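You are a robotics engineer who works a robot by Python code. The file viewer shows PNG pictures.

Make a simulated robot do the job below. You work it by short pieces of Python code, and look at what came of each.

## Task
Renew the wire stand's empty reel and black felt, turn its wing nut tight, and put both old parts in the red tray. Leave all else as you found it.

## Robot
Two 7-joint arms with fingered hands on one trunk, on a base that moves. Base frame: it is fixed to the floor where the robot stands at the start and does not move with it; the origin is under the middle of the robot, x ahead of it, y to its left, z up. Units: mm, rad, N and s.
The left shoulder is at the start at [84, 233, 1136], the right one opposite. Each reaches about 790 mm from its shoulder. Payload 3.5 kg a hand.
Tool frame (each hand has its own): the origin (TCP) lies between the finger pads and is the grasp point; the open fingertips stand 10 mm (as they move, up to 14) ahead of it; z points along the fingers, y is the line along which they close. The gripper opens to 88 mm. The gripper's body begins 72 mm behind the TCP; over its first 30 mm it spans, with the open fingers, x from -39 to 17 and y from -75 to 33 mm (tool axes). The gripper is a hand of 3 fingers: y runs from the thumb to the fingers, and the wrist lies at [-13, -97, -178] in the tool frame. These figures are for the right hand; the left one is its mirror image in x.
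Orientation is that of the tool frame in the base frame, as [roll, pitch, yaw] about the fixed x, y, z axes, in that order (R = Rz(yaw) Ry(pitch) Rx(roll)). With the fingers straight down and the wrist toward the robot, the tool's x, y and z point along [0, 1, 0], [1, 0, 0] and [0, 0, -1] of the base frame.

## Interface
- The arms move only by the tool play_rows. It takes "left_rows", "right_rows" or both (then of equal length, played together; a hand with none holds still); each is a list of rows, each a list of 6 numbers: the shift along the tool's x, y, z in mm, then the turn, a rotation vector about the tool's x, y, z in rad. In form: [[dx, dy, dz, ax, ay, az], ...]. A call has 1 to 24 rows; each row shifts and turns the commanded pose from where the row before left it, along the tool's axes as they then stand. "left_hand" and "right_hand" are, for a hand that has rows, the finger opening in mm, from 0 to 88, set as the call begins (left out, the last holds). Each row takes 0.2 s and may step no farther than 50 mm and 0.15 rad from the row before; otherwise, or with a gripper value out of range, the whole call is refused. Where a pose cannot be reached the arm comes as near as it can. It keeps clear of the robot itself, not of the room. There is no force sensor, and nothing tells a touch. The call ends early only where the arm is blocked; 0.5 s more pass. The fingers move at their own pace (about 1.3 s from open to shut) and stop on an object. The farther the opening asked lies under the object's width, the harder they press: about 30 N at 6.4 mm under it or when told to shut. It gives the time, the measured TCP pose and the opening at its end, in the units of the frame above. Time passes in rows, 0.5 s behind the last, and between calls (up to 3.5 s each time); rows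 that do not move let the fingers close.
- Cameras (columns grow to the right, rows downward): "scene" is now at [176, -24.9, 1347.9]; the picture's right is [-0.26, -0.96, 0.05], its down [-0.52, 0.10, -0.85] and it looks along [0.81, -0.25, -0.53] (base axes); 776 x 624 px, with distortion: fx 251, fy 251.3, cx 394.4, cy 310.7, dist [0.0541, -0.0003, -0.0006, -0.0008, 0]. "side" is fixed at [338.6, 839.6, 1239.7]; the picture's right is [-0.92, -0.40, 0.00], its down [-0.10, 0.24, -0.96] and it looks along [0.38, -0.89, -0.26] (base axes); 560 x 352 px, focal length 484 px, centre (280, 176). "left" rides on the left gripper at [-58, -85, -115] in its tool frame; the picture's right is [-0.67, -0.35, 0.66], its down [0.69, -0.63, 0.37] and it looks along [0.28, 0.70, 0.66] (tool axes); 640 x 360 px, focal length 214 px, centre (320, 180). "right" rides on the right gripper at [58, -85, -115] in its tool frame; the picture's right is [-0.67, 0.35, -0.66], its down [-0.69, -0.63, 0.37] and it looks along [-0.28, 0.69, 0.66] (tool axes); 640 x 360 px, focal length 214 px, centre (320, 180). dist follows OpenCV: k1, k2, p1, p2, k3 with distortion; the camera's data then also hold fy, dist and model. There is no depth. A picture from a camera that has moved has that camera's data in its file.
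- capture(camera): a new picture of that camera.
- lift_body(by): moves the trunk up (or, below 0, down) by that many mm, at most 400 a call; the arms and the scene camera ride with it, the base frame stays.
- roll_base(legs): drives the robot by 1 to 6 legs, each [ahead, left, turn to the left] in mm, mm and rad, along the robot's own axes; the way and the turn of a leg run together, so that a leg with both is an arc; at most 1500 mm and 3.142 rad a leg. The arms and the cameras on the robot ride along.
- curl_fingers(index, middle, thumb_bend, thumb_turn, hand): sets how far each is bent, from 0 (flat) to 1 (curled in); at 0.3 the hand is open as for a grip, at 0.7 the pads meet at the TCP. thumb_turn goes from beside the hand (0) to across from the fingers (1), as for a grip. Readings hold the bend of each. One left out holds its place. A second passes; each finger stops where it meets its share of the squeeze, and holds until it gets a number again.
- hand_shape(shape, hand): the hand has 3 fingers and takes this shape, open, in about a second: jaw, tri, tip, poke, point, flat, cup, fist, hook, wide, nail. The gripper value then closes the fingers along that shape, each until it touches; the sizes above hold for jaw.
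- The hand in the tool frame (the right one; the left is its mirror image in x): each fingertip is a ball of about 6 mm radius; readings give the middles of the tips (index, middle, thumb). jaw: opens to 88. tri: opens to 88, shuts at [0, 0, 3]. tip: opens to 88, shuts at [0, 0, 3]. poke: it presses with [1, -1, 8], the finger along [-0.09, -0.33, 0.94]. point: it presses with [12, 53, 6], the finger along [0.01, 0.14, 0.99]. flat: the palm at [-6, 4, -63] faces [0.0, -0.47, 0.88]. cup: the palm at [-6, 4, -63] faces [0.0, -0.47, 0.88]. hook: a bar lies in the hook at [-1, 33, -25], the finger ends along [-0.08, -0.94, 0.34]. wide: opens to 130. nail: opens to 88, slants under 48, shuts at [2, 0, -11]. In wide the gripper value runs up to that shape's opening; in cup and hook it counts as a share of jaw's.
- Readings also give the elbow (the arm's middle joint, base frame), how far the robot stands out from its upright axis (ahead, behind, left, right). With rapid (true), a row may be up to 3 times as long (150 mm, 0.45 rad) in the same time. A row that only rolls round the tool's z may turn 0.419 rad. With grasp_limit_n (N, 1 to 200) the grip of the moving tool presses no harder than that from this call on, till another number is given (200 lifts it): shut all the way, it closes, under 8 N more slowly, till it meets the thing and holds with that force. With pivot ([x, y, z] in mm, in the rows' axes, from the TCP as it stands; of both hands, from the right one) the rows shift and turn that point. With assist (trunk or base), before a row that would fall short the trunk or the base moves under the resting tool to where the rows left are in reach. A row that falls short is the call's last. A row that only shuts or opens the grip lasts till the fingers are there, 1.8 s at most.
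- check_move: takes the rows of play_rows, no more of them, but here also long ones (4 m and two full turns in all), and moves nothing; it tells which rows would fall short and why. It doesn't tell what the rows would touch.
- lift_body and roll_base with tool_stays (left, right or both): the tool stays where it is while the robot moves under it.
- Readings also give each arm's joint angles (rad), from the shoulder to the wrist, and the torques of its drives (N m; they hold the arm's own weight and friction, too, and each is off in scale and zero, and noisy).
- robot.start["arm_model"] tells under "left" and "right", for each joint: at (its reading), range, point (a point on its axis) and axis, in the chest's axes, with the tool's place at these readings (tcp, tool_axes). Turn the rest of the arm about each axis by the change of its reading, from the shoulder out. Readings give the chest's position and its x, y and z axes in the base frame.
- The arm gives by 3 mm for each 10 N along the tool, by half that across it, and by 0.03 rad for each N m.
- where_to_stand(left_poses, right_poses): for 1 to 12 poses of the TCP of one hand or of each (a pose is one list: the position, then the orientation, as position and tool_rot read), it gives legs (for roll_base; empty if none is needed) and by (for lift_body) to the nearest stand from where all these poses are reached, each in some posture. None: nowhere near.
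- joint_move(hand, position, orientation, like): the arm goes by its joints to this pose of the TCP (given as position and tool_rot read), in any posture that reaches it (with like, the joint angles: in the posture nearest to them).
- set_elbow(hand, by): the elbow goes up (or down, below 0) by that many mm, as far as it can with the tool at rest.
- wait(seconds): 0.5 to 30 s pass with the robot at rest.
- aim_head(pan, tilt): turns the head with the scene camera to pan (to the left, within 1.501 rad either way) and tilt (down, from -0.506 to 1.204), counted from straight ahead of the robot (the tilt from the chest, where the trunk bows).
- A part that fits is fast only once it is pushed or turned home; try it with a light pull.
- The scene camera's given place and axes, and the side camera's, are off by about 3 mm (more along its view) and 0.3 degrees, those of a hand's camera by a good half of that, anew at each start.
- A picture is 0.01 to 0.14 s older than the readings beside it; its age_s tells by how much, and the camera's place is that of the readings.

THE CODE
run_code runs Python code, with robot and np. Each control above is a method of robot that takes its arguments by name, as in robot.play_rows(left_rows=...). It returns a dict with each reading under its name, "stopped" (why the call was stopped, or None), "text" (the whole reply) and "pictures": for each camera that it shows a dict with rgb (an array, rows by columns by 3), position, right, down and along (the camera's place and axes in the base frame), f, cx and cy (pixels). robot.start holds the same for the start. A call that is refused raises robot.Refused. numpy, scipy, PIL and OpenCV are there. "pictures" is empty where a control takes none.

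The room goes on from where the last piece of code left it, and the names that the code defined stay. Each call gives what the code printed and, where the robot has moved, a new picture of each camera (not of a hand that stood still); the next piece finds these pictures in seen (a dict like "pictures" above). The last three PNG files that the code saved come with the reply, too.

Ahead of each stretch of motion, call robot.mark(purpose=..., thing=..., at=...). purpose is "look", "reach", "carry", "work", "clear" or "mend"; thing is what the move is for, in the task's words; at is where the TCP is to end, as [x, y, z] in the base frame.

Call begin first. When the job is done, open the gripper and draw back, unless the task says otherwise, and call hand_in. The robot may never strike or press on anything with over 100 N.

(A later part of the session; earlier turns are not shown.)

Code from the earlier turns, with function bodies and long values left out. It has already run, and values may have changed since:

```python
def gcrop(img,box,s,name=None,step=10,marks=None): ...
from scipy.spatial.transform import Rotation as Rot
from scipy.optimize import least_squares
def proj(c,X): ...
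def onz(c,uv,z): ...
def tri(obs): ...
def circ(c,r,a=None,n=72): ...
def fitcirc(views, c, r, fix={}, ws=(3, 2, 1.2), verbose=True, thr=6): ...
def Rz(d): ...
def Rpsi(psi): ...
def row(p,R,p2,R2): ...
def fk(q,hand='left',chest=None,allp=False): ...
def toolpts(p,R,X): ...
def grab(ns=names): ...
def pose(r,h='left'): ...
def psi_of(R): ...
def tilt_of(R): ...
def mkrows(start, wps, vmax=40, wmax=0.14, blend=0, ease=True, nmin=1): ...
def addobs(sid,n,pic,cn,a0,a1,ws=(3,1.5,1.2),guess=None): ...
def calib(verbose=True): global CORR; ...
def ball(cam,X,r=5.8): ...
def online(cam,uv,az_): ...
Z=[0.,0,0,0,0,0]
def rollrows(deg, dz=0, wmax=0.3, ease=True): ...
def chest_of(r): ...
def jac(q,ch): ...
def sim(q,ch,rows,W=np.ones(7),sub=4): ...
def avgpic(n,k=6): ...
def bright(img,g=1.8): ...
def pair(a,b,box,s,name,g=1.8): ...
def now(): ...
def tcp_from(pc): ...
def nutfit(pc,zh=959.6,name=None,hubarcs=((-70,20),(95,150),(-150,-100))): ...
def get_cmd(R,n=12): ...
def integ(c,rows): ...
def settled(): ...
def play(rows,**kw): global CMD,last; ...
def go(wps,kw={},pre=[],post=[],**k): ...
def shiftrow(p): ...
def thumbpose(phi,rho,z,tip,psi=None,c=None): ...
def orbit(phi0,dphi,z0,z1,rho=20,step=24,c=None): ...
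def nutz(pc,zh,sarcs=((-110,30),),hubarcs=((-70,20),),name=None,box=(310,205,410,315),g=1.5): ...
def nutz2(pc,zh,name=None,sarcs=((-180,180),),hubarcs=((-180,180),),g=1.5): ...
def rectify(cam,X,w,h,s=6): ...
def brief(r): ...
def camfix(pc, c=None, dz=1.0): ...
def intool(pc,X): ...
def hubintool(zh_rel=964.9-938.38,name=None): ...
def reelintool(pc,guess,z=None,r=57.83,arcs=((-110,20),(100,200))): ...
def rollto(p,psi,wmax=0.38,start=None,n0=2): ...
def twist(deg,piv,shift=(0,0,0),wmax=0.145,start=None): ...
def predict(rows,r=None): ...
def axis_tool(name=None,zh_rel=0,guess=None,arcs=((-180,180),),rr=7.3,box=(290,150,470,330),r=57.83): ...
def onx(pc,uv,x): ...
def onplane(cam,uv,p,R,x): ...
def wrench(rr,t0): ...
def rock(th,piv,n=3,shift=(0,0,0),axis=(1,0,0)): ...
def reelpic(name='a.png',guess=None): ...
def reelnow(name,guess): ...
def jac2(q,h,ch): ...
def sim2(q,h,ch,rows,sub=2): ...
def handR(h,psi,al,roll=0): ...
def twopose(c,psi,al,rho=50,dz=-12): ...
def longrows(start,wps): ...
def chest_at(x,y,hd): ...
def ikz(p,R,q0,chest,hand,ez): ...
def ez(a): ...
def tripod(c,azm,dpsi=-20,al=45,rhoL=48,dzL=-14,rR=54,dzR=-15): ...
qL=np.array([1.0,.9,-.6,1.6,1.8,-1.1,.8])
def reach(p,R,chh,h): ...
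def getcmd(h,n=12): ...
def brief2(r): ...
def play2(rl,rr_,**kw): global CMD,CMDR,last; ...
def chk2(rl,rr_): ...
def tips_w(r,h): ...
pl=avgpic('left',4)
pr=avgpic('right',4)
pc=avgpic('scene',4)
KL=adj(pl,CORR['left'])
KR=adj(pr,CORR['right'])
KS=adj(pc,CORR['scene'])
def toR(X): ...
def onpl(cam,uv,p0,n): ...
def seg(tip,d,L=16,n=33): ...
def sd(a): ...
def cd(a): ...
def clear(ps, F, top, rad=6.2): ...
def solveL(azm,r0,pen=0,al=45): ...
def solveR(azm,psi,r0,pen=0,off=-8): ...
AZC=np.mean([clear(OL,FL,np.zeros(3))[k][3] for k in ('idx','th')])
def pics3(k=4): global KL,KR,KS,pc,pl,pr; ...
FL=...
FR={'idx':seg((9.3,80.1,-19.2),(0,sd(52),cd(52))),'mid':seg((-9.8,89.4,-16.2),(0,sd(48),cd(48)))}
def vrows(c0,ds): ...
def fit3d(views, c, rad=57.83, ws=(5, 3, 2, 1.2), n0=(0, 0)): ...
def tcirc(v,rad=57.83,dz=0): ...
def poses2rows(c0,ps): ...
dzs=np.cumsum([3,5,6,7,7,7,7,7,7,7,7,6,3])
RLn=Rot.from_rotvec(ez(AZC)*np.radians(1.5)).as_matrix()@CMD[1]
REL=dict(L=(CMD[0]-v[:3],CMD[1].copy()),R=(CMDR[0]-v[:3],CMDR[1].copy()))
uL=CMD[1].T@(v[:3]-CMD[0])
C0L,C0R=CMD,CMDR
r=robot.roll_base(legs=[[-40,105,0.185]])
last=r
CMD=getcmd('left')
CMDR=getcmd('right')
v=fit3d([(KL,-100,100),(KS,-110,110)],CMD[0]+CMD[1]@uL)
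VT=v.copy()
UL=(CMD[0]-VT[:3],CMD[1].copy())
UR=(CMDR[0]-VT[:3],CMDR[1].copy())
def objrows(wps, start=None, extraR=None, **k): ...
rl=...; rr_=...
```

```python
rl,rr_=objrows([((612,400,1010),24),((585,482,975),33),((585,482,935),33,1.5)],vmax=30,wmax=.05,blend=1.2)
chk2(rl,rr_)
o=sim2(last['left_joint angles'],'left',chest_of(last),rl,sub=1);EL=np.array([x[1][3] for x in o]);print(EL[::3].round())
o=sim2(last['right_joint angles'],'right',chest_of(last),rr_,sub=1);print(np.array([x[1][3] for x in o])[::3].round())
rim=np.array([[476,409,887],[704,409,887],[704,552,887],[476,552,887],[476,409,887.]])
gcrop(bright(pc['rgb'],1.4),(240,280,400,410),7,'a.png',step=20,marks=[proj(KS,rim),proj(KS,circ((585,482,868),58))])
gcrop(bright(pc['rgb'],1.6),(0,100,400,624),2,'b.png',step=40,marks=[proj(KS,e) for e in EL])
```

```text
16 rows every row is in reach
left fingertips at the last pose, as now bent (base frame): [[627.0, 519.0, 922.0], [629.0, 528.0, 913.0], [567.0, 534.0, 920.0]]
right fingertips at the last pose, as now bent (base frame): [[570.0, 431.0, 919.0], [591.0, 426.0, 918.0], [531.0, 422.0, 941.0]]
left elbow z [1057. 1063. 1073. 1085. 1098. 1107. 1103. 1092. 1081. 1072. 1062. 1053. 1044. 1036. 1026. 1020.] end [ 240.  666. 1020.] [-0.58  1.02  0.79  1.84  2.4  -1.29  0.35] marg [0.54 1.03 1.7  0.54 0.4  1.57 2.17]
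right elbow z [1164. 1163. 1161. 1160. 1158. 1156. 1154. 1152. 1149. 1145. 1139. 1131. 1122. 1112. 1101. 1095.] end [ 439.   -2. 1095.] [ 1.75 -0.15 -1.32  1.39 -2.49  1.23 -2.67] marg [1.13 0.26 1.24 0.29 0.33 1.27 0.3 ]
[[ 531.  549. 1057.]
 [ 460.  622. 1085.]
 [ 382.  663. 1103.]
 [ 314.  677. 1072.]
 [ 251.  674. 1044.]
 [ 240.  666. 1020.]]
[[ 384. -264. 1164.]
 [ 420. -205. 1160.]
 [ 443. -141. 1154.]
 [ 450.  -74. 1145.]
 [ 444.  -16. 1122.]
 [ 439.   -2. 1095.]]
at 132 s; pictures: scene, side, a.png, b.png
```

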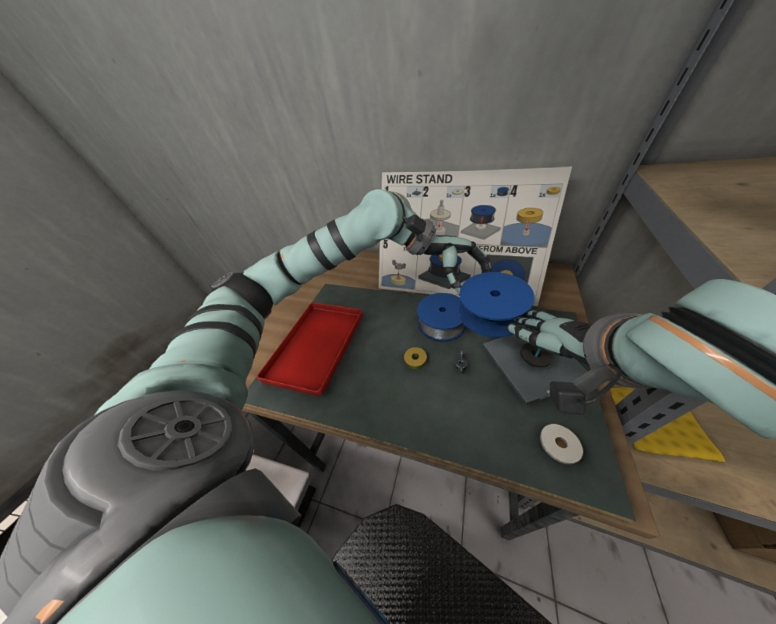

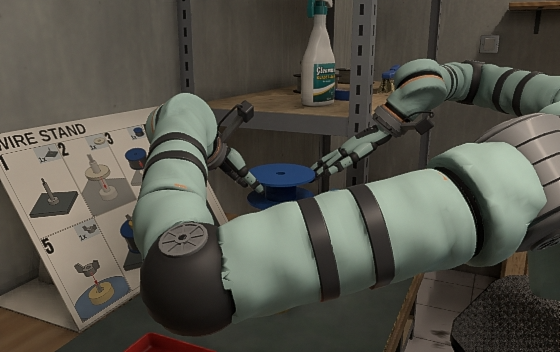

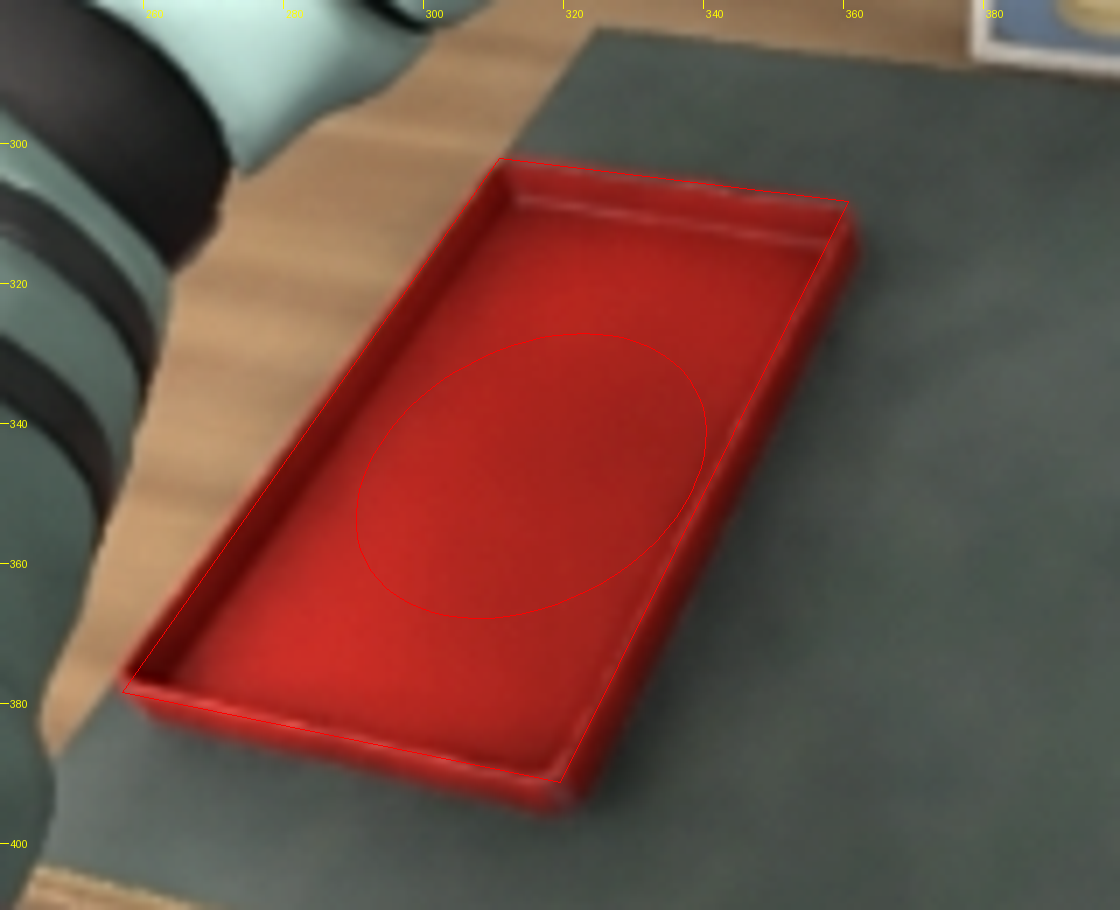

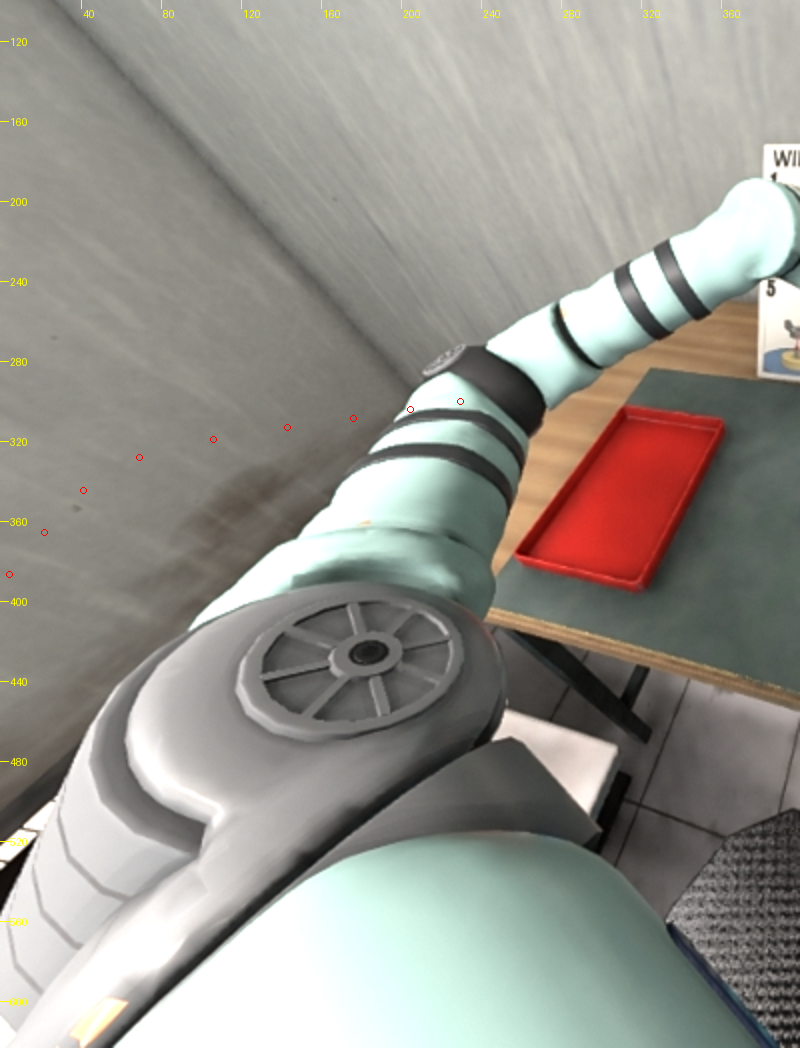

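```python
rl,rr_=objrows([((600,400,1005),24),((566,483,975),33),((566,483,940),33,1.5)],vmax=22,wmax=.05,blend=1.5)
chk2(rl,rr_)
robot.mark(purpose='carry',thing='empty reel',at=[float(x) for x in integ(CMD,rl)[0].round(0)])
r=play2(rl,rr_)
pics3()
v=fit3d([(KL,-100,100),(KS,-110,110)],np.array([566,483,940.]));v1=fit3d([(KL,-100,100)],v[:3])
gcrop(bright(pl['rgb'],1.6),(200,60,640,360),2.8,'a.png',step=40,marks=[proj(KL,tcirc(v)),proj(KL,rim)])
gcrop(bright(pc['rgb'],1.4),(220,260,400,410),6,'b.png',step=20,marks=[proj(KS,rim),proj(KS,tcirc(v))])
```

```text
21 rows every row is in reach
left fingertips at the last pose, as now bent (base frame): [[608.0, 520.0, 927.0], [610.0, 529.0, 918.0], [548.0, 535.0, 925.0]]
right fingertips at the last pose, as now bent (base frame): [[551.0, 432.0, 924.0], [572.0, 427.0, 923.0], [512.0, 423.0, 946.0]]
left elbow z [1056. 1060. 1066. 1074. 1083. 1092. 1101. 1103. 1098. 1090. 1081. 1073. 1066. 1060. 1054. 1047. 1042. 1036. 1030. 1022. 1018.] end [ 221.  663. 1018.] [-0.62  0.97  0.84  1.89  2.41 -1.32  0.37] marg [0.5  1.04 1.65 0.51 0.41 1.53 2.17]
right elbow z [1164. 1163. 1162. 1161. 1160. 1158. 1157. 1155. 1154. 1152. 1150. 1148. 1145. 1142. 1137. 1132. 1126. 1119. 1112. 1104. 1099.] end [ 439.   -3. 1099.] [ 1.76 -0.14 -1.32  1.46 -2.52  1.27 -2.62] marg [1.13 0.26 1.24 0.29 0.32 1.27 0.36]
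t 136.4 stop None
  left p [579.1 530.9 927.5] cmd [579.01 530.09 927.08] rot err [-0.13 -0.03  0.01] gap 47.2 tips [[-5.0, 30.1, 3.2], [9.2, 29.6, 3.2], [0.1, -30.9, 2.1]] 
     q [-0.607, 0.958, 0.845, 1.901, 2.395, -1.333, 0.387] elb [221.8, 660.4, 1015.1] tq [-1.67, 9.47, 6.41, 1.02, 0.61, 0.22, -0.02]
  right p [508.9 364.8 905.1] cmd [508.34 365.05 905.83] rot err [ 0.14 -0.05 -0.11] gap 0.0 tips [[9.5, 79.6, -19.4], [-9.2, 86.1, -13.2], [33.5, 47.1, -39.4]] 
     q [1.909, -0.103, -1.438, 1.475, -2.36, 1.096, -2.459] elb [438.5, -1.6, 1139.6] tq [10.34, 5.4, 5.95, -1.03, -0.29, -0.16, -0.14]
c [565.98 485.42 941.07] tilt deg about x,y [0.02 0.08] n 105 med 0.10
c [566.09 485.42 941.28] tilt deg about x,y [0.27 0.23] n 50 med 0.08
at 136 s; pictures: scene, right, left, side, a.png, b.png
```

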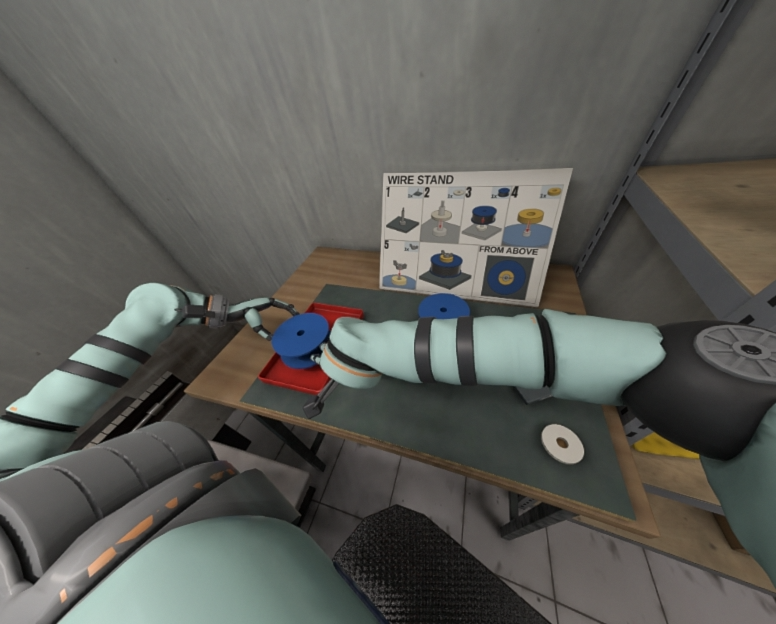

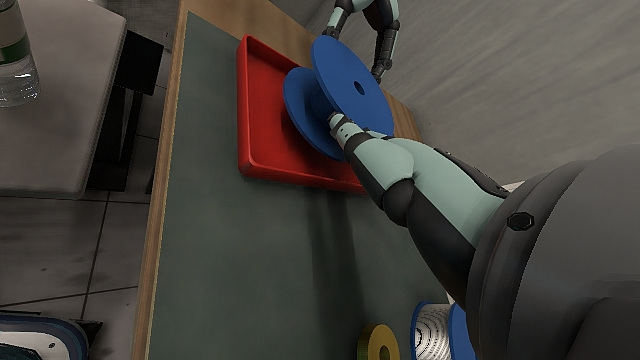

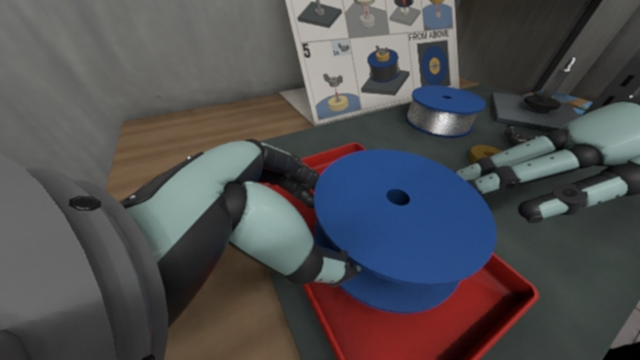

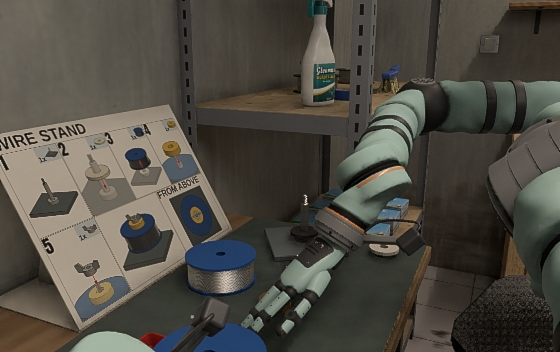

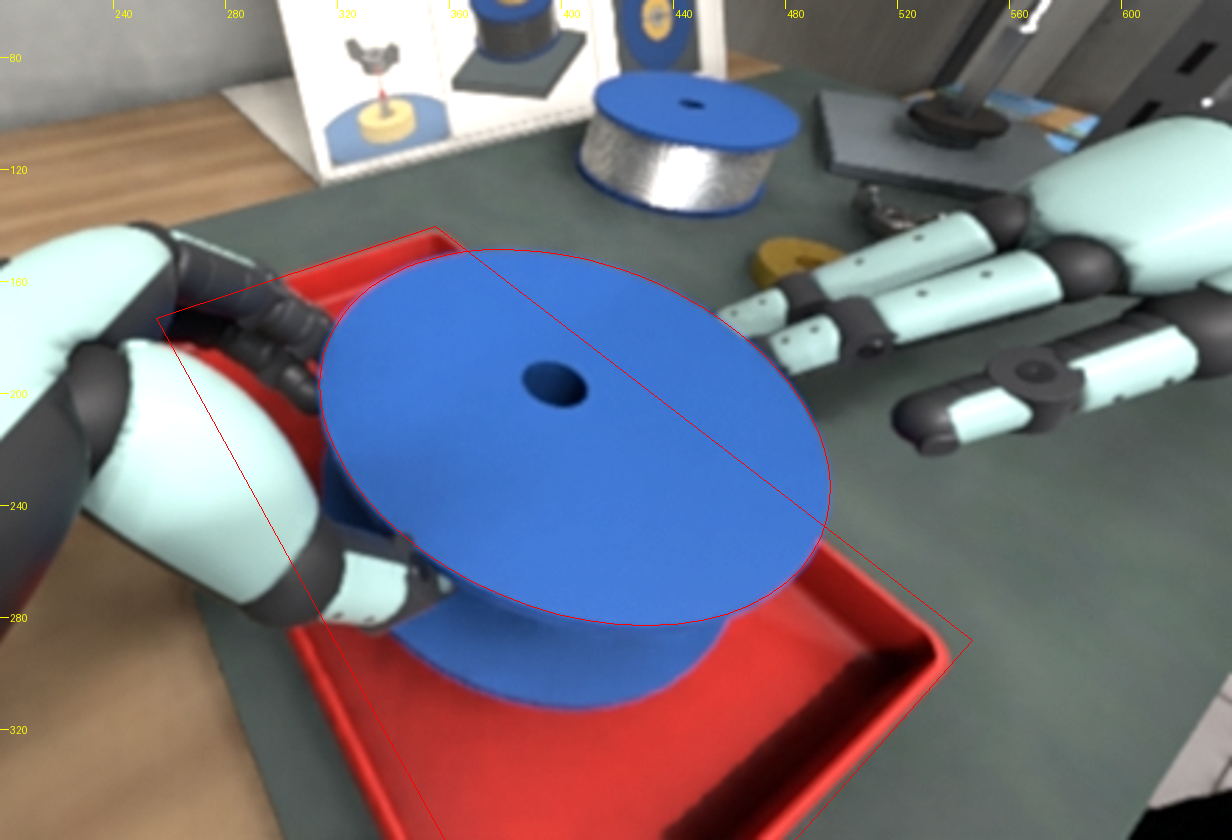

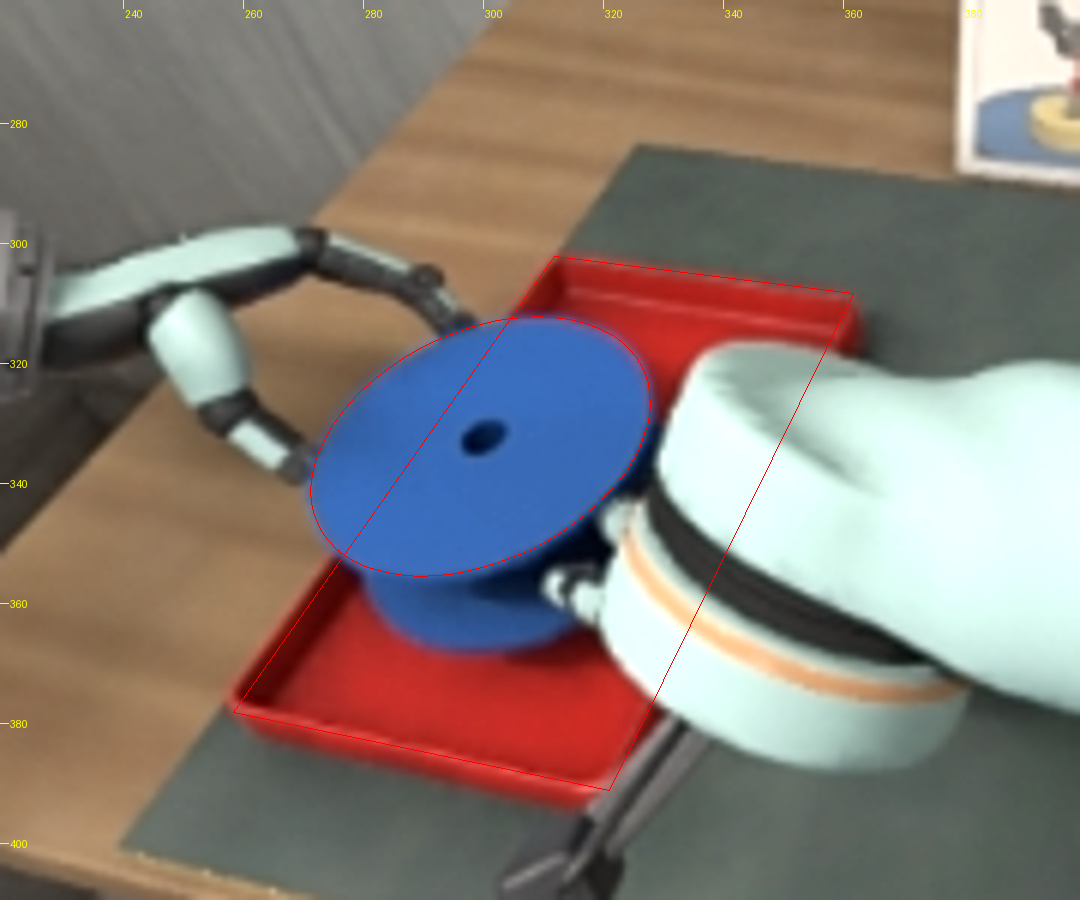

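```python
def T3(*a):
    o=tri(list(a));return o
print('bench corner',T3((KS,(310,475)),(KR,(84,196))))
print('tray near-right',T3((KS,(321,392)),(KL,(537,294)),(KR,(241,174))))
print('tray far-right',T3((KS,(361.5,308.5)),(KL,(356,143.5))))
print('tray near-left',T3((KS,(257.5,377)),(KR,(243,35.5))))
for uv in ((303,284),(319,311),(338,357)): print('left rim outer',onz(KL,uv,885))
for uv in ((494,253),(533,286)): print('right rim outer',onz(KL,uv,885))
gcrop(bright(pr['rgb'],2.0),(0,0,400,240),3,'a.png',step=20)
gcrop(bright(pc['rgb'],2.0),(60,340,340,540),4,'b.png',step=20)
```

```text
bench corner (array([375.11, 457.96, 658.37]), array([ 1.3 ,  0.08, -0.17, -0.68]))
tray near-right (array([475.52, 409.2 , 876.3 ]), array([ 1.47,  2.02,  0.08,  0.52,  1.16, -0.52]))
tray far-right (array([701.8 , 409.43, 884.24]), array([ 0.01,  1.28, -0.32, -0.62]))
tray near-left (array([480.06, 559.11, 883.27]), array([ 0.08, -0.22, -0.11, -0.02]))
left rim outer [567.59 560.28 885.  ]
left rim outer [546.42 558.93 885.  ]
left rim outer [519.83 561.32 885.  ]
right rim outer [510.72 411.99 885.  ]
right rim outer [481.46 413.85 885.  ]
at 136 s; pictures: a.png, b.png
```

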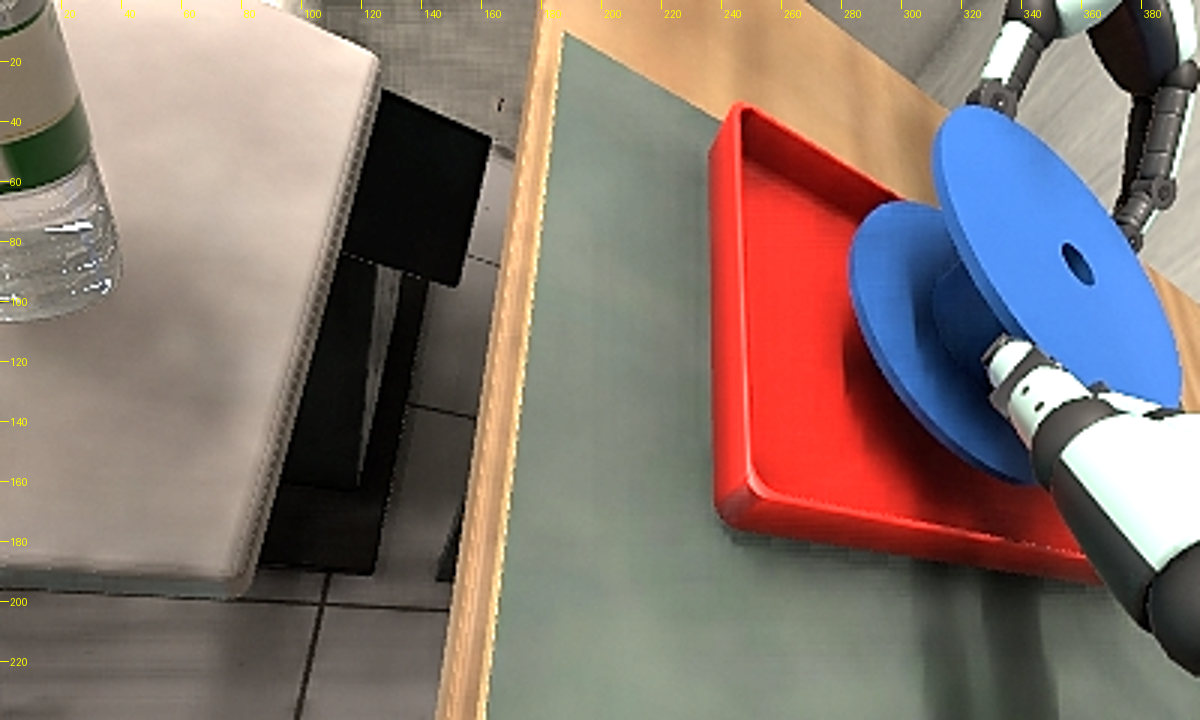

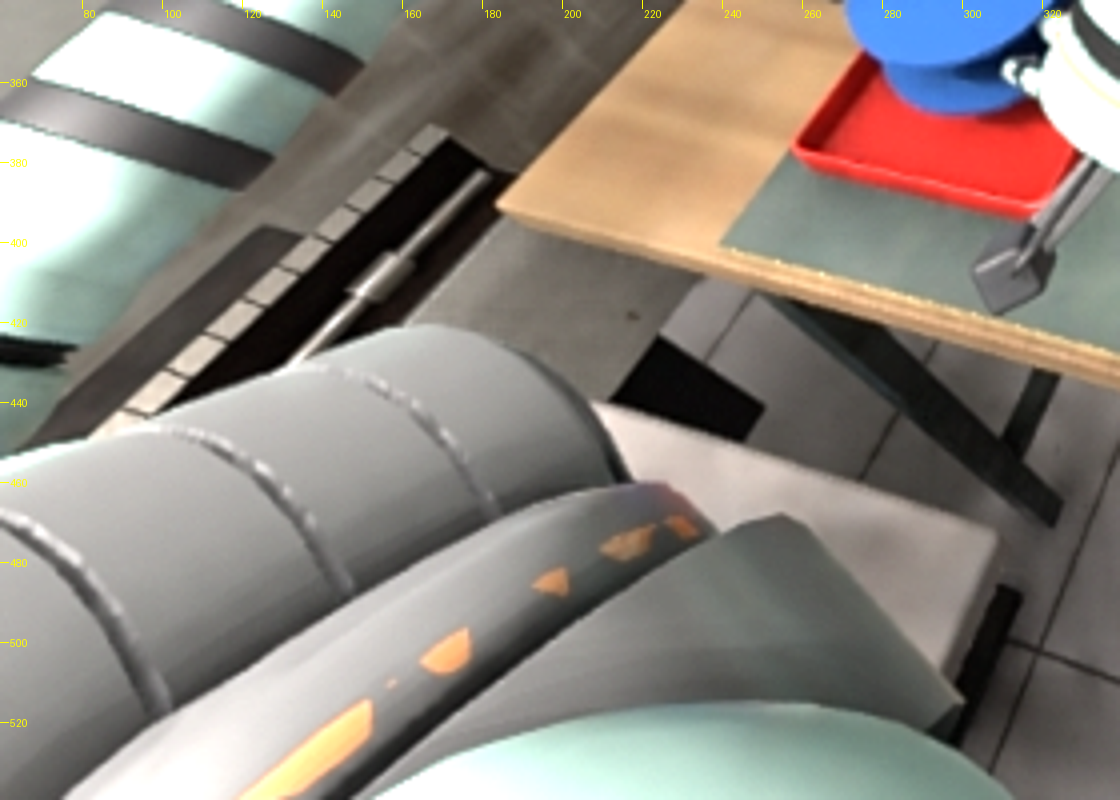

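```python
B=[onz(KR,uv,660) for uv in ((40,88),(35,98),(20,105),(2,107))];print(np.array(B).round())
print('bench',[onz(KR,uv,658).round() for uv in ((84,196),(126,20),(0,190),(88,0))])
# bottle silhouette (right edge) -> axis guess
for rad in (30,35,42):
    def f(c):
        return [np.hypot(*(b[:2]-c))-rad for b in B]
    c_=least_squares(f,B[2][:2]+[-15,25]).x;print(rad,c_,[proj(KR,np.r_[c_,z_]).round() for z_ in (660,700,750,800,850,900,950)])
    print('   scene px',[proj(KS,np.r_[c_,z_]).round() for z_ in (660,800,900,950,1000)])
o=fk(np.array(last['left_joint angles']),'left',chest_of(last),True)[2];print(o.round())
print(KS['position'],KR['position'])
```

```text
[[318. 595. 660.]
 [317. 578. 660.]
 [309. 564. 660.]
 [298. 557. 660.]]
bench [array([375., 457., 658.]), array([378., 780., 658.]), array([316., 460., 658.]), array([332., 786., 658.])]
30 [288.83 585.84] [array([-3., 84.]), array([-17.,  58.]), array([-39.,  15.]), array([-70., -47.]), array([-118., -142.]), array([-204., -311.]), array([-395., -685.])]
   scene px [array([239., 507.]), array([197., 495.]), array([153., 483.]), array([124., 475.]), array([ 88., 466.])]
35 [283.77 588.48] [array([-10.,  80.]), array([-25.,  53.]), array([-48.,   9.]), array([-82., -55.]), array([-135., -155.]), array([-230., -333.]), array([-446., -739.])]
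   scene px [array([236., 510.]), array([193., 498.]), array([149., 487.]), array([119., 479.]), array([ 81., 470.])]
42 [276.91 592.06] [array([-20.,  75.]), array([-36.,  47.]), array([-62.,   1.]), array([-100.,  -66.]), array([-159., -172.]), array([-267., -365.]), array([-525., -822.])]
   scene px [array([232., 513.]), array([188., 502.]), array([142., 492.]), array([111., 485.]), array([ 72., 477.])]
[[ 254.  318. 1116.]
 [ 265.  384. 1121.]
 [ 243.  466. 1088.]
 [ 220.  663. 1013.]
 [ 313.  687. 1017.]
 [ 505.  681. 1046.]
 [ 532.  644. 1015.]]
[ 299.31  169.68 1329.12] [ 409.7   337.35 1022.67]
at 136 s; pictures: none, as the robot has not moved
```

```python
def oncyl(cam,uv,c,rad):
    d=onz(cam,uv,0)-cam['position'];d/=np.linalg.norm(d);o=cam['position'][:2]-c
    a=d[:2]@d[:2];b=2*o@d[:2];cc=o@o-rad*rad;t=(-b-np.sqrt(max(b*b-4*a*cc,0)))/(2*a);return cam['position']+t*d
for uv in ((5,64),(20,59),(5,48),(20,41),(3,10)): print(uv,oncyl(KR,uv,np.array([284,588.]),35).round())
rl=vrows(CMD,[(0,0,-8)]*4);o=sim2(last['left_joint angles'],'left',chest_of(last),rl,sub=1);print(o[-1][1].round())
gcrop(bright(pr['rgb'],2.2),(0,0,100,120),8,'a.png',step=20,marks=[proj(KR,circ((284,588,z_),35)) for z_ in (665,720,790)])
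```

```text
(5, 64) [311. 565. 726.]
(20, 59) [317. 577. 726.]
(5, 48) [313. 569. 745.]
(20, 41) [319. 583. 744.]
(3, 10) [317. 577. 781.]
[[ 254.  318. 1116.]
 [ 266.  384. 1120.]
 [ 244.  463. 1083.]
 [ 220.  656.  996.]
 [ 312.  682.  994.]
 [ 505.  680. 1014.]
 [ 532.  644.  983.]]
at 136 s; pictures: a.png
```

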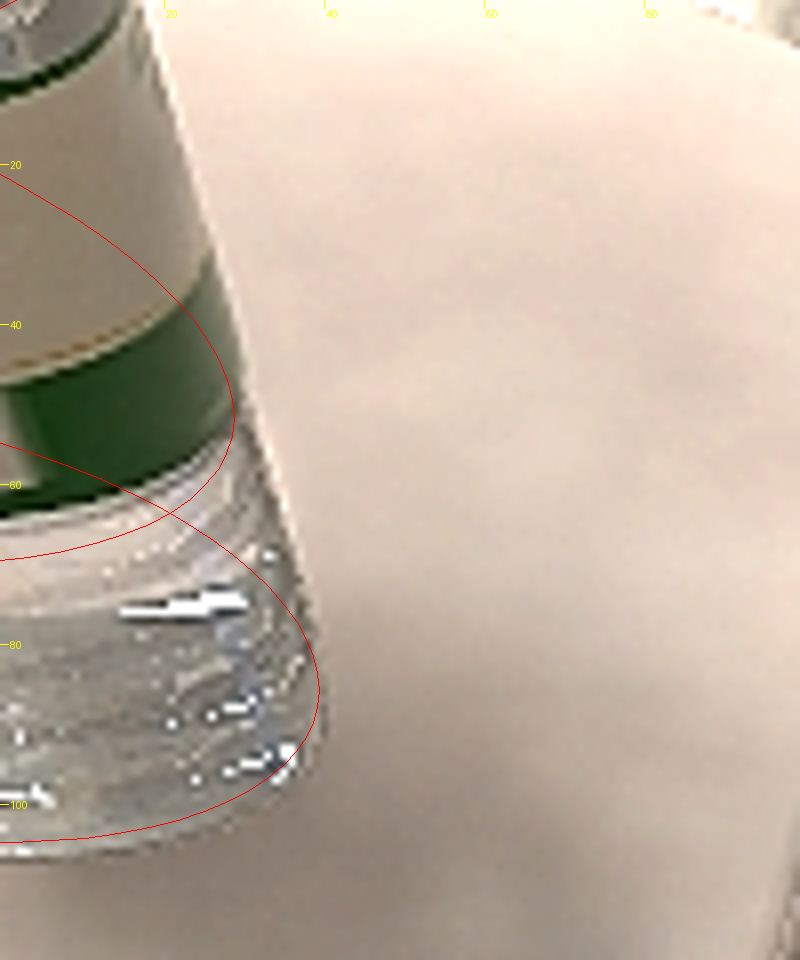

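```python
ds=[(0,0,-d) for d in (4,7,7,6,4,3,2)]
robot.mark(purpose='carry',thing='empty reel',at=[float(x) for x in (CMD[0]+[0,0,-33]).round(0)])
r=play2(vrows(CMD,ds),vrows(CMDR,ds))
pics3()
v=fit3d([(KL,-100,100),(KS,-110,110)],np.array([566,485,912.]))
print(clear(tcp_from(pl),FL,v[:3]));print(clear(pose(last,'right'),FR,v[:3]))
gcrop(bright(pl['rgb'],1.6),(200,60,640,360),2.8,'a.png',step=40,marks=[proj(KL,tcirc(v))])
```

```text
t 138.3 stop None
  left p [579.8 530.2 894.2] cmd [579.01 530.09 894.08] rot err [-0.12  0.05 -0.01] gap 48.2 tips [[-6.1, 30.8, 2.8], [9.2, 29.6, 3.2], [0.1, -30.9, 2.1]] 
     q [-0.565, 0.913, 0.771, 1.868, 2.349, -1.319, 0.325] elb [220.4, 651.0, 996.8] tq [-1.32, 9.5, 5.85, 1.47, 0.42, 0.21, -0.05]
  right p [508.6 364.8 873.6] cmd [508.34 365.05 872.83] rot err [ 0.14 -0.05 -0.11] gap 0.0 tips [[10.3, 80.3, -21.2], [-8.7, 86.3, -12.3], [33.5, 47.1, -39.4]] 
     q [1.899, -0.129, -1.524, 1.447, -2.37, 1.011, -2.382] elb [437.6, 1.1, 1129.3] tq [9.92, 5.18, 5.37, -0.32, -0.31, -0.05, -0.1]
c [566.33 485.86 911.69] tilt deg about x,y [ 0.31 -0.74] n 104 med 0.15
{'idx': array([  4.74,  55.02, -16.84,  39.54]), 'mid': array([ 17.35,  62.87, -26.76,  44.93]), 'th': array([  1.55,  52.78, -19.18, 109.79])}
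{'idx': array([   4.09,   55.44,  -18.5 , -104.02]), 'mid': array([  6.69,  59.36, -21.5 , -83.04])}
at 138 s; pictures: scene, right, left, side, a.png
```

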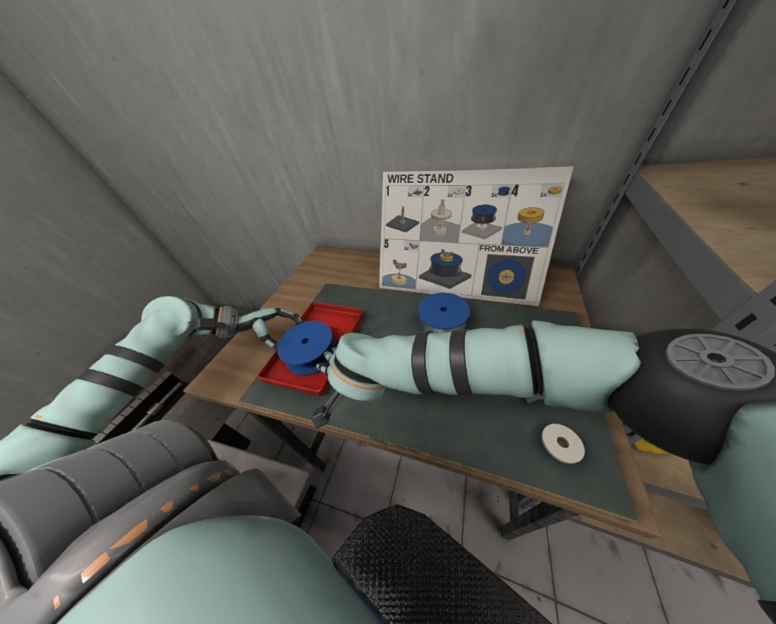

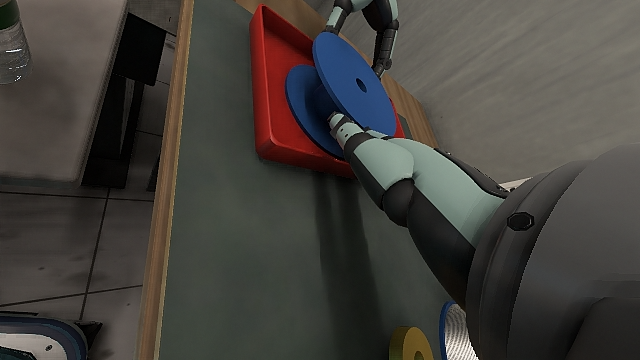

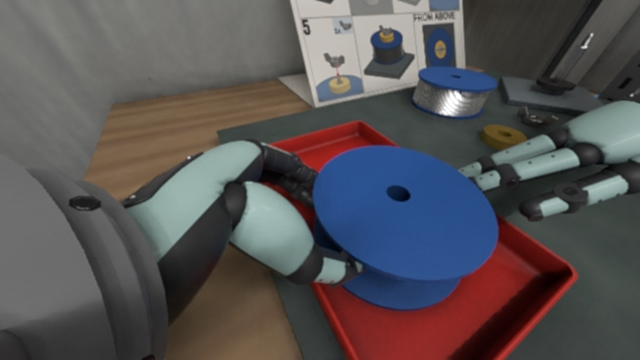

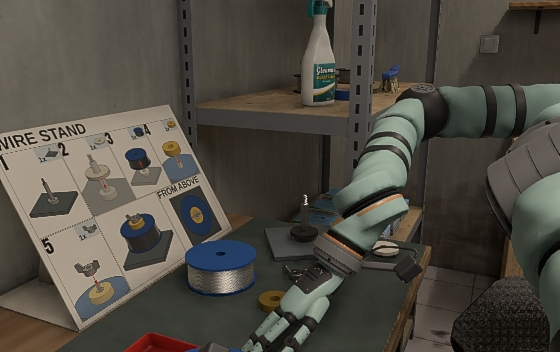

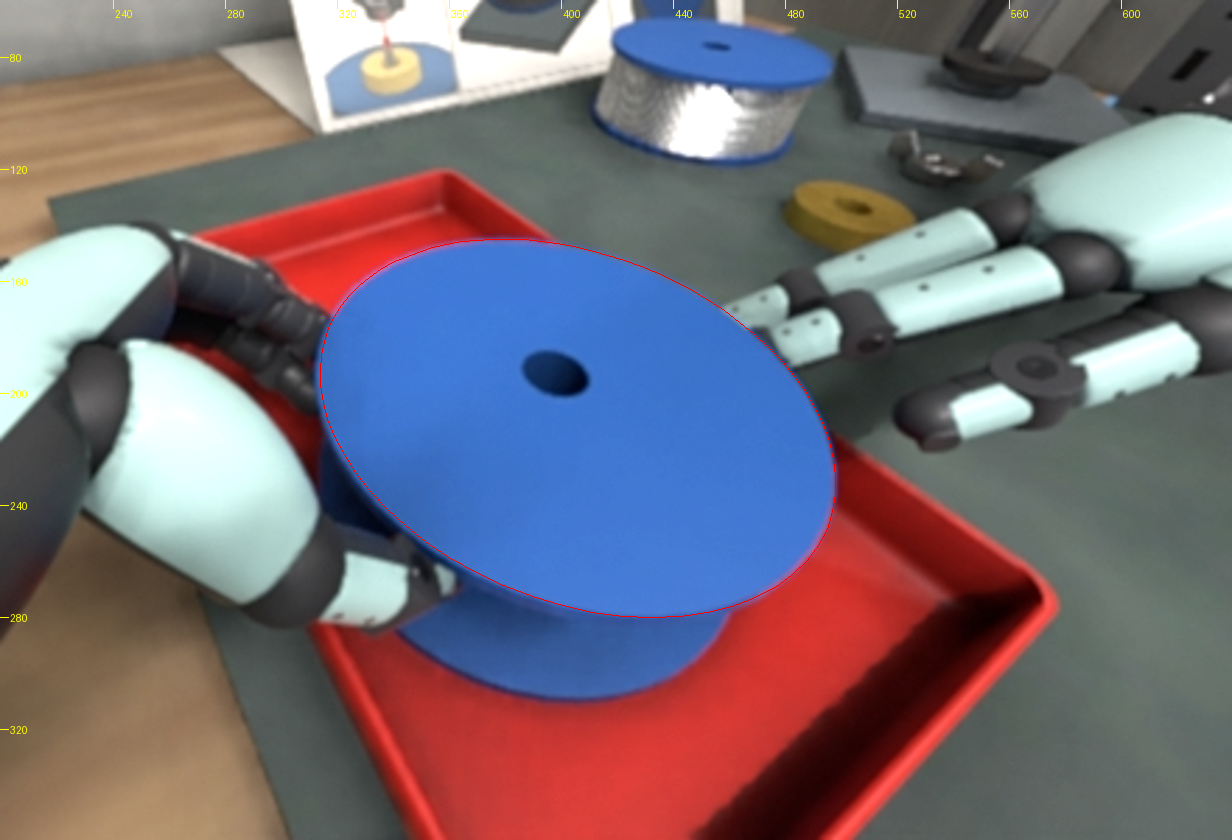

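```python
TRAYREEL=v[:3].copy()
azl=np.degrees(np.arctan2(*(CMD[0]-TRAYREEL)[1::-1]));print(azl,psi_of(CMDR[1]))
AXW=np.array([639.3,15.5,0])
RF=handR('left',-55,20)
def feltpose(c,zmid,R,dz=0):
    # felt centre on the line between the tips; index 0.5 over, middle 4.3 under its mid-plane
    return (np.array([c[0],c[1],zmid+dz])-R@np.array([-1.5,-0.3,1.8]),R)
G=feltpose(AXW,889.5,RF);print(G[0]+np.array([[-5,33,3.6],[9,33,3.3],[0,-33.5,2.7]])@RF.T)
rl,e1=mkrows(CMD,[(CMD[0]+24*ez(azl)+[0,0,15],CMD[1],3),(CMD[0]+32*ez(azl)+[0,0,75],CMD[1],1.2),(np.array([630,400,1005.]),handR('left',-35,35)),(G[0]+[8,45,108],RF),(G[0]+[0,0,92],RF),(G[0]+[0,0,30],RF,1.8)],vmax=42,wmax=.1,blend=.8)
dR=ez(psi_of(CMDR[1])+12)
rr_,e2=mkrows(CMDR,[(CMDR[0]-25*dR+[0,0,16],CMDR[1],3),(CMDR[0]-60*dR+[0,-20,70],CMDR[1]),(np.array([455,60,1030.]),Rpsi(20)),(np.array([435,-215,1085.]),Rpsi(3))],vmax=44,wmax=.1,blend=.8)
print(len(rl),len(rr_))
for rows,c0,F,top in ((rl,CMD,FL,TRAYREEL),(rr_,CMDR,FR,TRAYREEL)):
    print(np.array([min(x[0] for x in clear(integ(c0,rows[:i+1]),F,top).values()) for i in range(8)]))
print(np.array([integ(CMD,rl[:i+1])[0] for i in range(len(rl))]).round().T)
chk2(rl,rr_)
for ps in (-45,-60,-75):
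    T_=feltpose((665,485),870,handR('left',ps,20));q,e,el=ikz(*T_,qL,chest_of(last),'left',1050);print(ps,q,e,el.round())
```

```text
73.99839959458511 50.14554909904551
[[655.2  -14.02 889.01]
 [666.06  -6.41 884.5 ]
 [621.16  43.33 888.14]]
22 17
[ 1.31  3.   13.26 38.37 49.88 55.67 65.13 76.02]
[  5.52  10.17  32.15  70.62 115.47 161.2  208.16 255.96]
[[ 581.  584.  586.  588.  593.  602.  611.  619.  627.  632.  634.  636.  639.  641.  643.  646.  648.  646.  642.  641.  641.  641.]
 [ 536.  546.  554.  556.  539.  507.  474.  441.  407.  369.  328.  288.  247.  206.  166.  125.   85.   45.   21.   16.   16.   16.]
 [ 898.  906.  925.  955.  973.  981.  988.  996. 1002. 1004. 1004. 1003. 1002. 1001. 1001. 1000.  999.  992.  976.  955.  932.  921.]]
22 rows every row is in reach
left fingertips at the last pose, as now bent (base frame): [[655.0, -12.0, 920.0], [665.0, -4.0, 915.0], [623.0, 41.0, 919.0]]
right fingertips at the last pose, as now bent (base frame): [[515.0, -201.0, 1107.0], [521.0, -220.0, 1098.0], [480.0, -179.0, 1126.0]]
left elbow z [ 998. 1004. 1015. 1032. 1043. 1051. 1062. 1076. 1094. 1115. 1145. 1162. 1136. 1114. 1101. 1094. 1091. 1087. 1077. 1064. 1050. 1043.] end [ 582.  417. 1043.] [ 1.24  0.78 -0.92  1.75  1.59 -1.21  0.95] marg [0.53 0.85 1.63 0.42 0.34 1.44 2.  ]
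right elbow z [1135. 1143. 1159. 1181. 1200. 1216. 1230. 1243. 1254. 1261. 1261. 1257. 1252. 1246. 1240. 1236. 1234. 1234. 1234. 1234. 1234. 1234.] end [  74. -351. 1234.] [ 1.88  1.94 -1.32  2.36 -1.75  1.25 -2.94] marg [ 0.94  0.29  1.04 -0.04  0.46  1.44  0.06]
-45 [-3.24  2.53  3.4   1.58  2.27 -1.4  -0.19] 0.0001554455048819437 [ 365.  640. 1050.]
-60 [-3.04  2.52  3.26  1.42  2.42 -1.65 -0.34] 0.0001560287289023861 [ 395.  628. 1050.]
-75 [ 0.27  1.36 -0.08  1.38  2.65 -1.81 -0.43] 3.410428612164762e-05 [ 428.  636. 1050.]
at 138 s; pictures: scene, side
```

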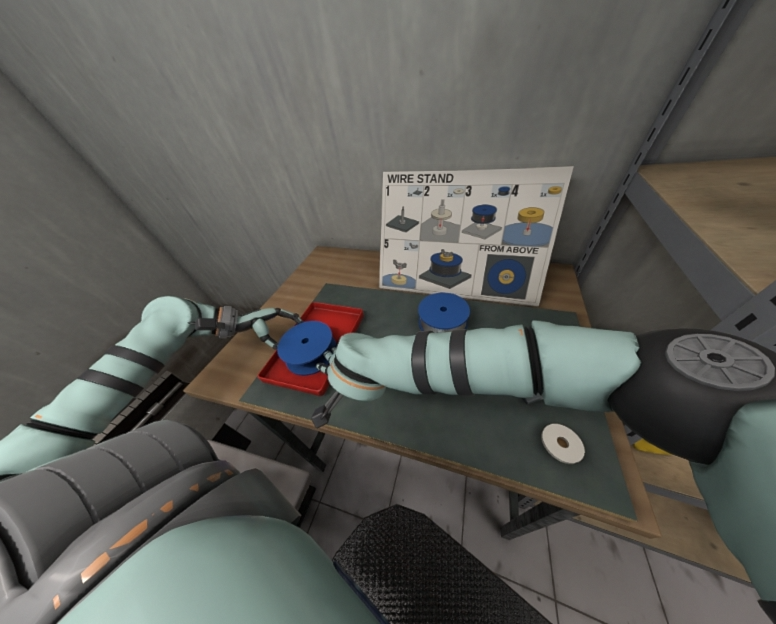

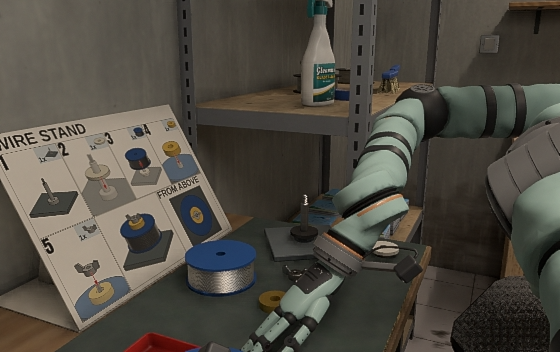

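```python
def pitchR(psi,deg): return Rpsi(psi)@Rot.from_rotvec([np.radians(deg),0,0]).as_matrix()
print(pitchR(0,20)@np.array([-13,-97,-178]))
rr_,e2=mkrows(CMDR,[(CMDR[0]-25*dR+[0,0,16],CMDR[1],3),(CMDR[0]-60*dR+[0,-20,70],CMDR[1]),(np.array([450,60,1020.]),pitchR(15,15)),(np.array([430,-170,1050.]),pitchR(0,22))],vmax=44,wmax=.1,blend=.8)
chk2(rl,rr_)
```

```text
[-30.27 -13.   200.44]
22 rows every row is in reach
left fingertips at the last pose, as now bent (base frame): [[655.0, -12.0, 920.0], [665.0, -4.0, 915.0], [623.0, 41.0, 919.0]]
right fingertips at the last pose, as now bent (base frame): [[513.0, -160.0, 1040.0], [514.0, -179.0, 1030.0], [489.0, -136.0, 1070.0]]
left elbow z [ 998. 1004. 1015. 1032. 1043. 1051. 1062. 1076. 1094. 1115. 1145. 1162. 1136. 1114. 1101. 1094. 1091. 1087. 1077. 1064. 1050. 1043.] end [ 582.  417. 1043.] [ 1.24  0.78 -0.92  1.75  1.59 -1.21  0.95] marg [0.53 0.85 1.63 0.42 0.34 1.44 2.  ]
right elbow z [1135. 1143. 1158. 1180. 1198. 1212. 1224. 1236. 1246. 1255. 1262. 1263. 1261. 1257. 1254. 1249. 1247. 1247. 1247. 1247. 1247. 1247.] end [ 172. -354. 1247.] [ 1.97  1.61 -1.43  2.27 -1.8   1.61 -2.86] marg [0.92 0.29 1.04 0.14 0.47 1.25 0.14]
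at 138 s; pictures: scene, side
```

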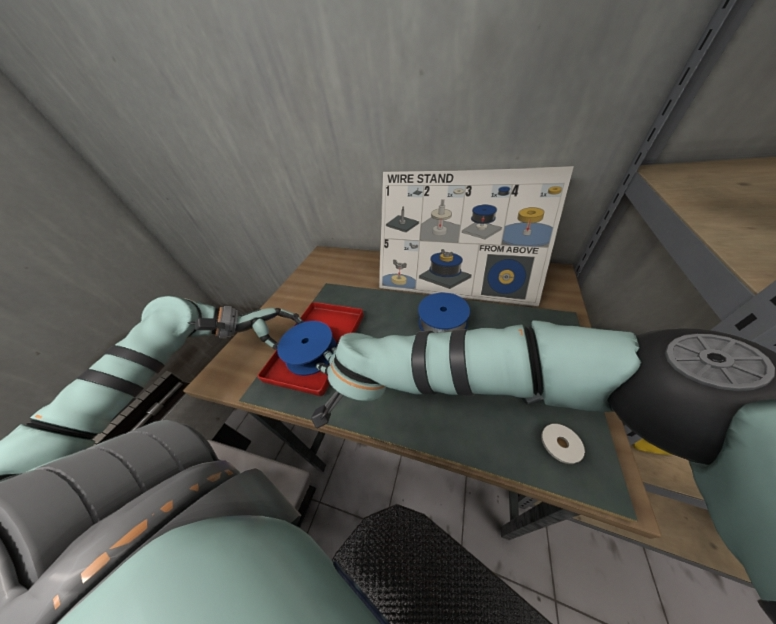

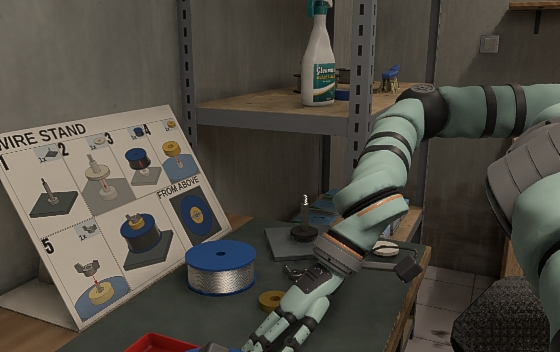

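```python
a1,eL=mkrows(CMD,[(CMD[0]+24*ez(azl)+[0,0,15],CMD[1],3),(CMD[0]+32*ez(azl)+[0,0,70],CMD[1],1.2)],vmax=42,wmax=.1,blend=.6)
b1,eR=mkrows(CMDR,[(CMDR[0]-25*dR+[0,0,16],CMDR[1],3),(CMDR[0]-55*dR+[0,-15,62],CMDR[1])],vmax=44,wmax=.1,blend=.6)
robot.mark(purpose='clear',thing='empty reel',at=[float(x) for x in eL[0].round(0)])
r=play2(a1,b1,left_hand=72)
rl,e1=mkrows(CMD,[(np.array([630,400,1005.]),handR('left',-35,35)),(G[0]+[8,45,108],RF),(G[0]+[0,0,92],RF),(G[0]+[0,0,28],RF,1.8)],vmax=42,wmax=.1,blend=.8)
rr_,e2=mkrows(CMDR,[(np.array([450,60,1020.]),pitchR(15,15)),(np.array([430,-170,1050.]),pitchR(0,22))],vmax=44,wmax=.1,blend=.8)
t_=robot.check_move(left_rows=rl,right_rows=rr_+[Z]*(len(rl)-len(rr_)))['text'];print(t_)
assert t_.startswith('every')
robot.mark(purpose='reach',thing='black felt',at=[float(x) for x in G[0].round(0)])
r=play2(rl,rr_)
pics3()
gcrop(bright(pl['rgb'],1.8),(240,120,460,320),5,'a.png',step=20,marks=[proj(KL,circ((639.3,15.5,892.5),27.2))])
gcrop(bright(pr['rgb'],1.7),(0,0,640,360),2,'b.png',step=40,marks=[proj(KR,circ((639.3,15.5,892.5),27.2))])
```

```text
t 140.6 stop None
  left p [589.2 560.  964. ] cmd [587.83 560.85 964.08] rot err [-0.03 -0.08 -0.  ] gap 69.8 tips [[-6.5, 42.3, 3.1], [8.6, 41.8, 4.2], [-0.1, -43.7, 1.9]] 
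     q [-0.635, 1.047, 0.942, 1.791, 2.529, -1.424, 0.398] elb [233.5, 670.0, 1038.3] tq [-1.25, 9.87, 6.21, 0.71, 0.49, 0.22, 0.0]
  right p [482.8 302.2 934.8] cmd [482.65 301.42 934.83] rot err [ 0.14 -0.05 -0.11] gap 0.0 tips [[8.9, 81.0, -19.4], [-9.3, 87.9, -13.5], [33.5, 47.1, -39.4]] 
     q [2.016, 0.141, -1.485, 1.82, -2.337, 1.07, -2.274] elb [439.8, -59.9, 1191.5] tq [10.74, 6.48, 5.65, -1.28, -0.23, -0.1, -0.14]
every row is in reach
left fingertips at the last pose, as now bent (base frame): [[660.0, -22.0, 918.0], [672.0, -14.0, 913.0], [616.0, 51.0, 917.0]]
right fingertips at the last pose, as now bent (base frame): [[512.0, -161.0, 1039.0], [517.0, -179.0, 1031.0], [488.0, -136.0, 1070.0]]
t 145.4 stop None
  left p [641.5  15.8 919.1] cmd [641.13  16.42 918.68] rot err [0.17 0.19 0.09] gap 69.8 tips [[-5.5, 41.9, 2.9], [8.6, 41.8, 4.2], [-0.1, -43.7, 1.9]] 
     q [1.194, 0.757, -0.866, 1.752, 1.574, -1.253, 0.948] elb [578.7, 411.9, 1031.5] tq [14.17, 5.28, 6.57, 1.36, 0.17, 0.16, 0.0]
  right p [ 429.5 -169.6 1052.1] cmd [ 430. -170. 1050.] rot err [-0.06 -0.08  0.13] gap 0.0 tips [[8.9, 81.0, -19.4], [-8.9, 85.9, -11.9], [33.5, 47.1, -39.4]] 
     q [2.046, 1.602, -1.515, 2.269, -1.784, 1.592, -2.852] elb [174.2, -359.2, 1255.2] tq [7.49, 0.91, 4.38, -2.64, -0.12, 0.06, -0.12]
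at 145 s; pictures: scene, right, left, side, a.png, b.png
```

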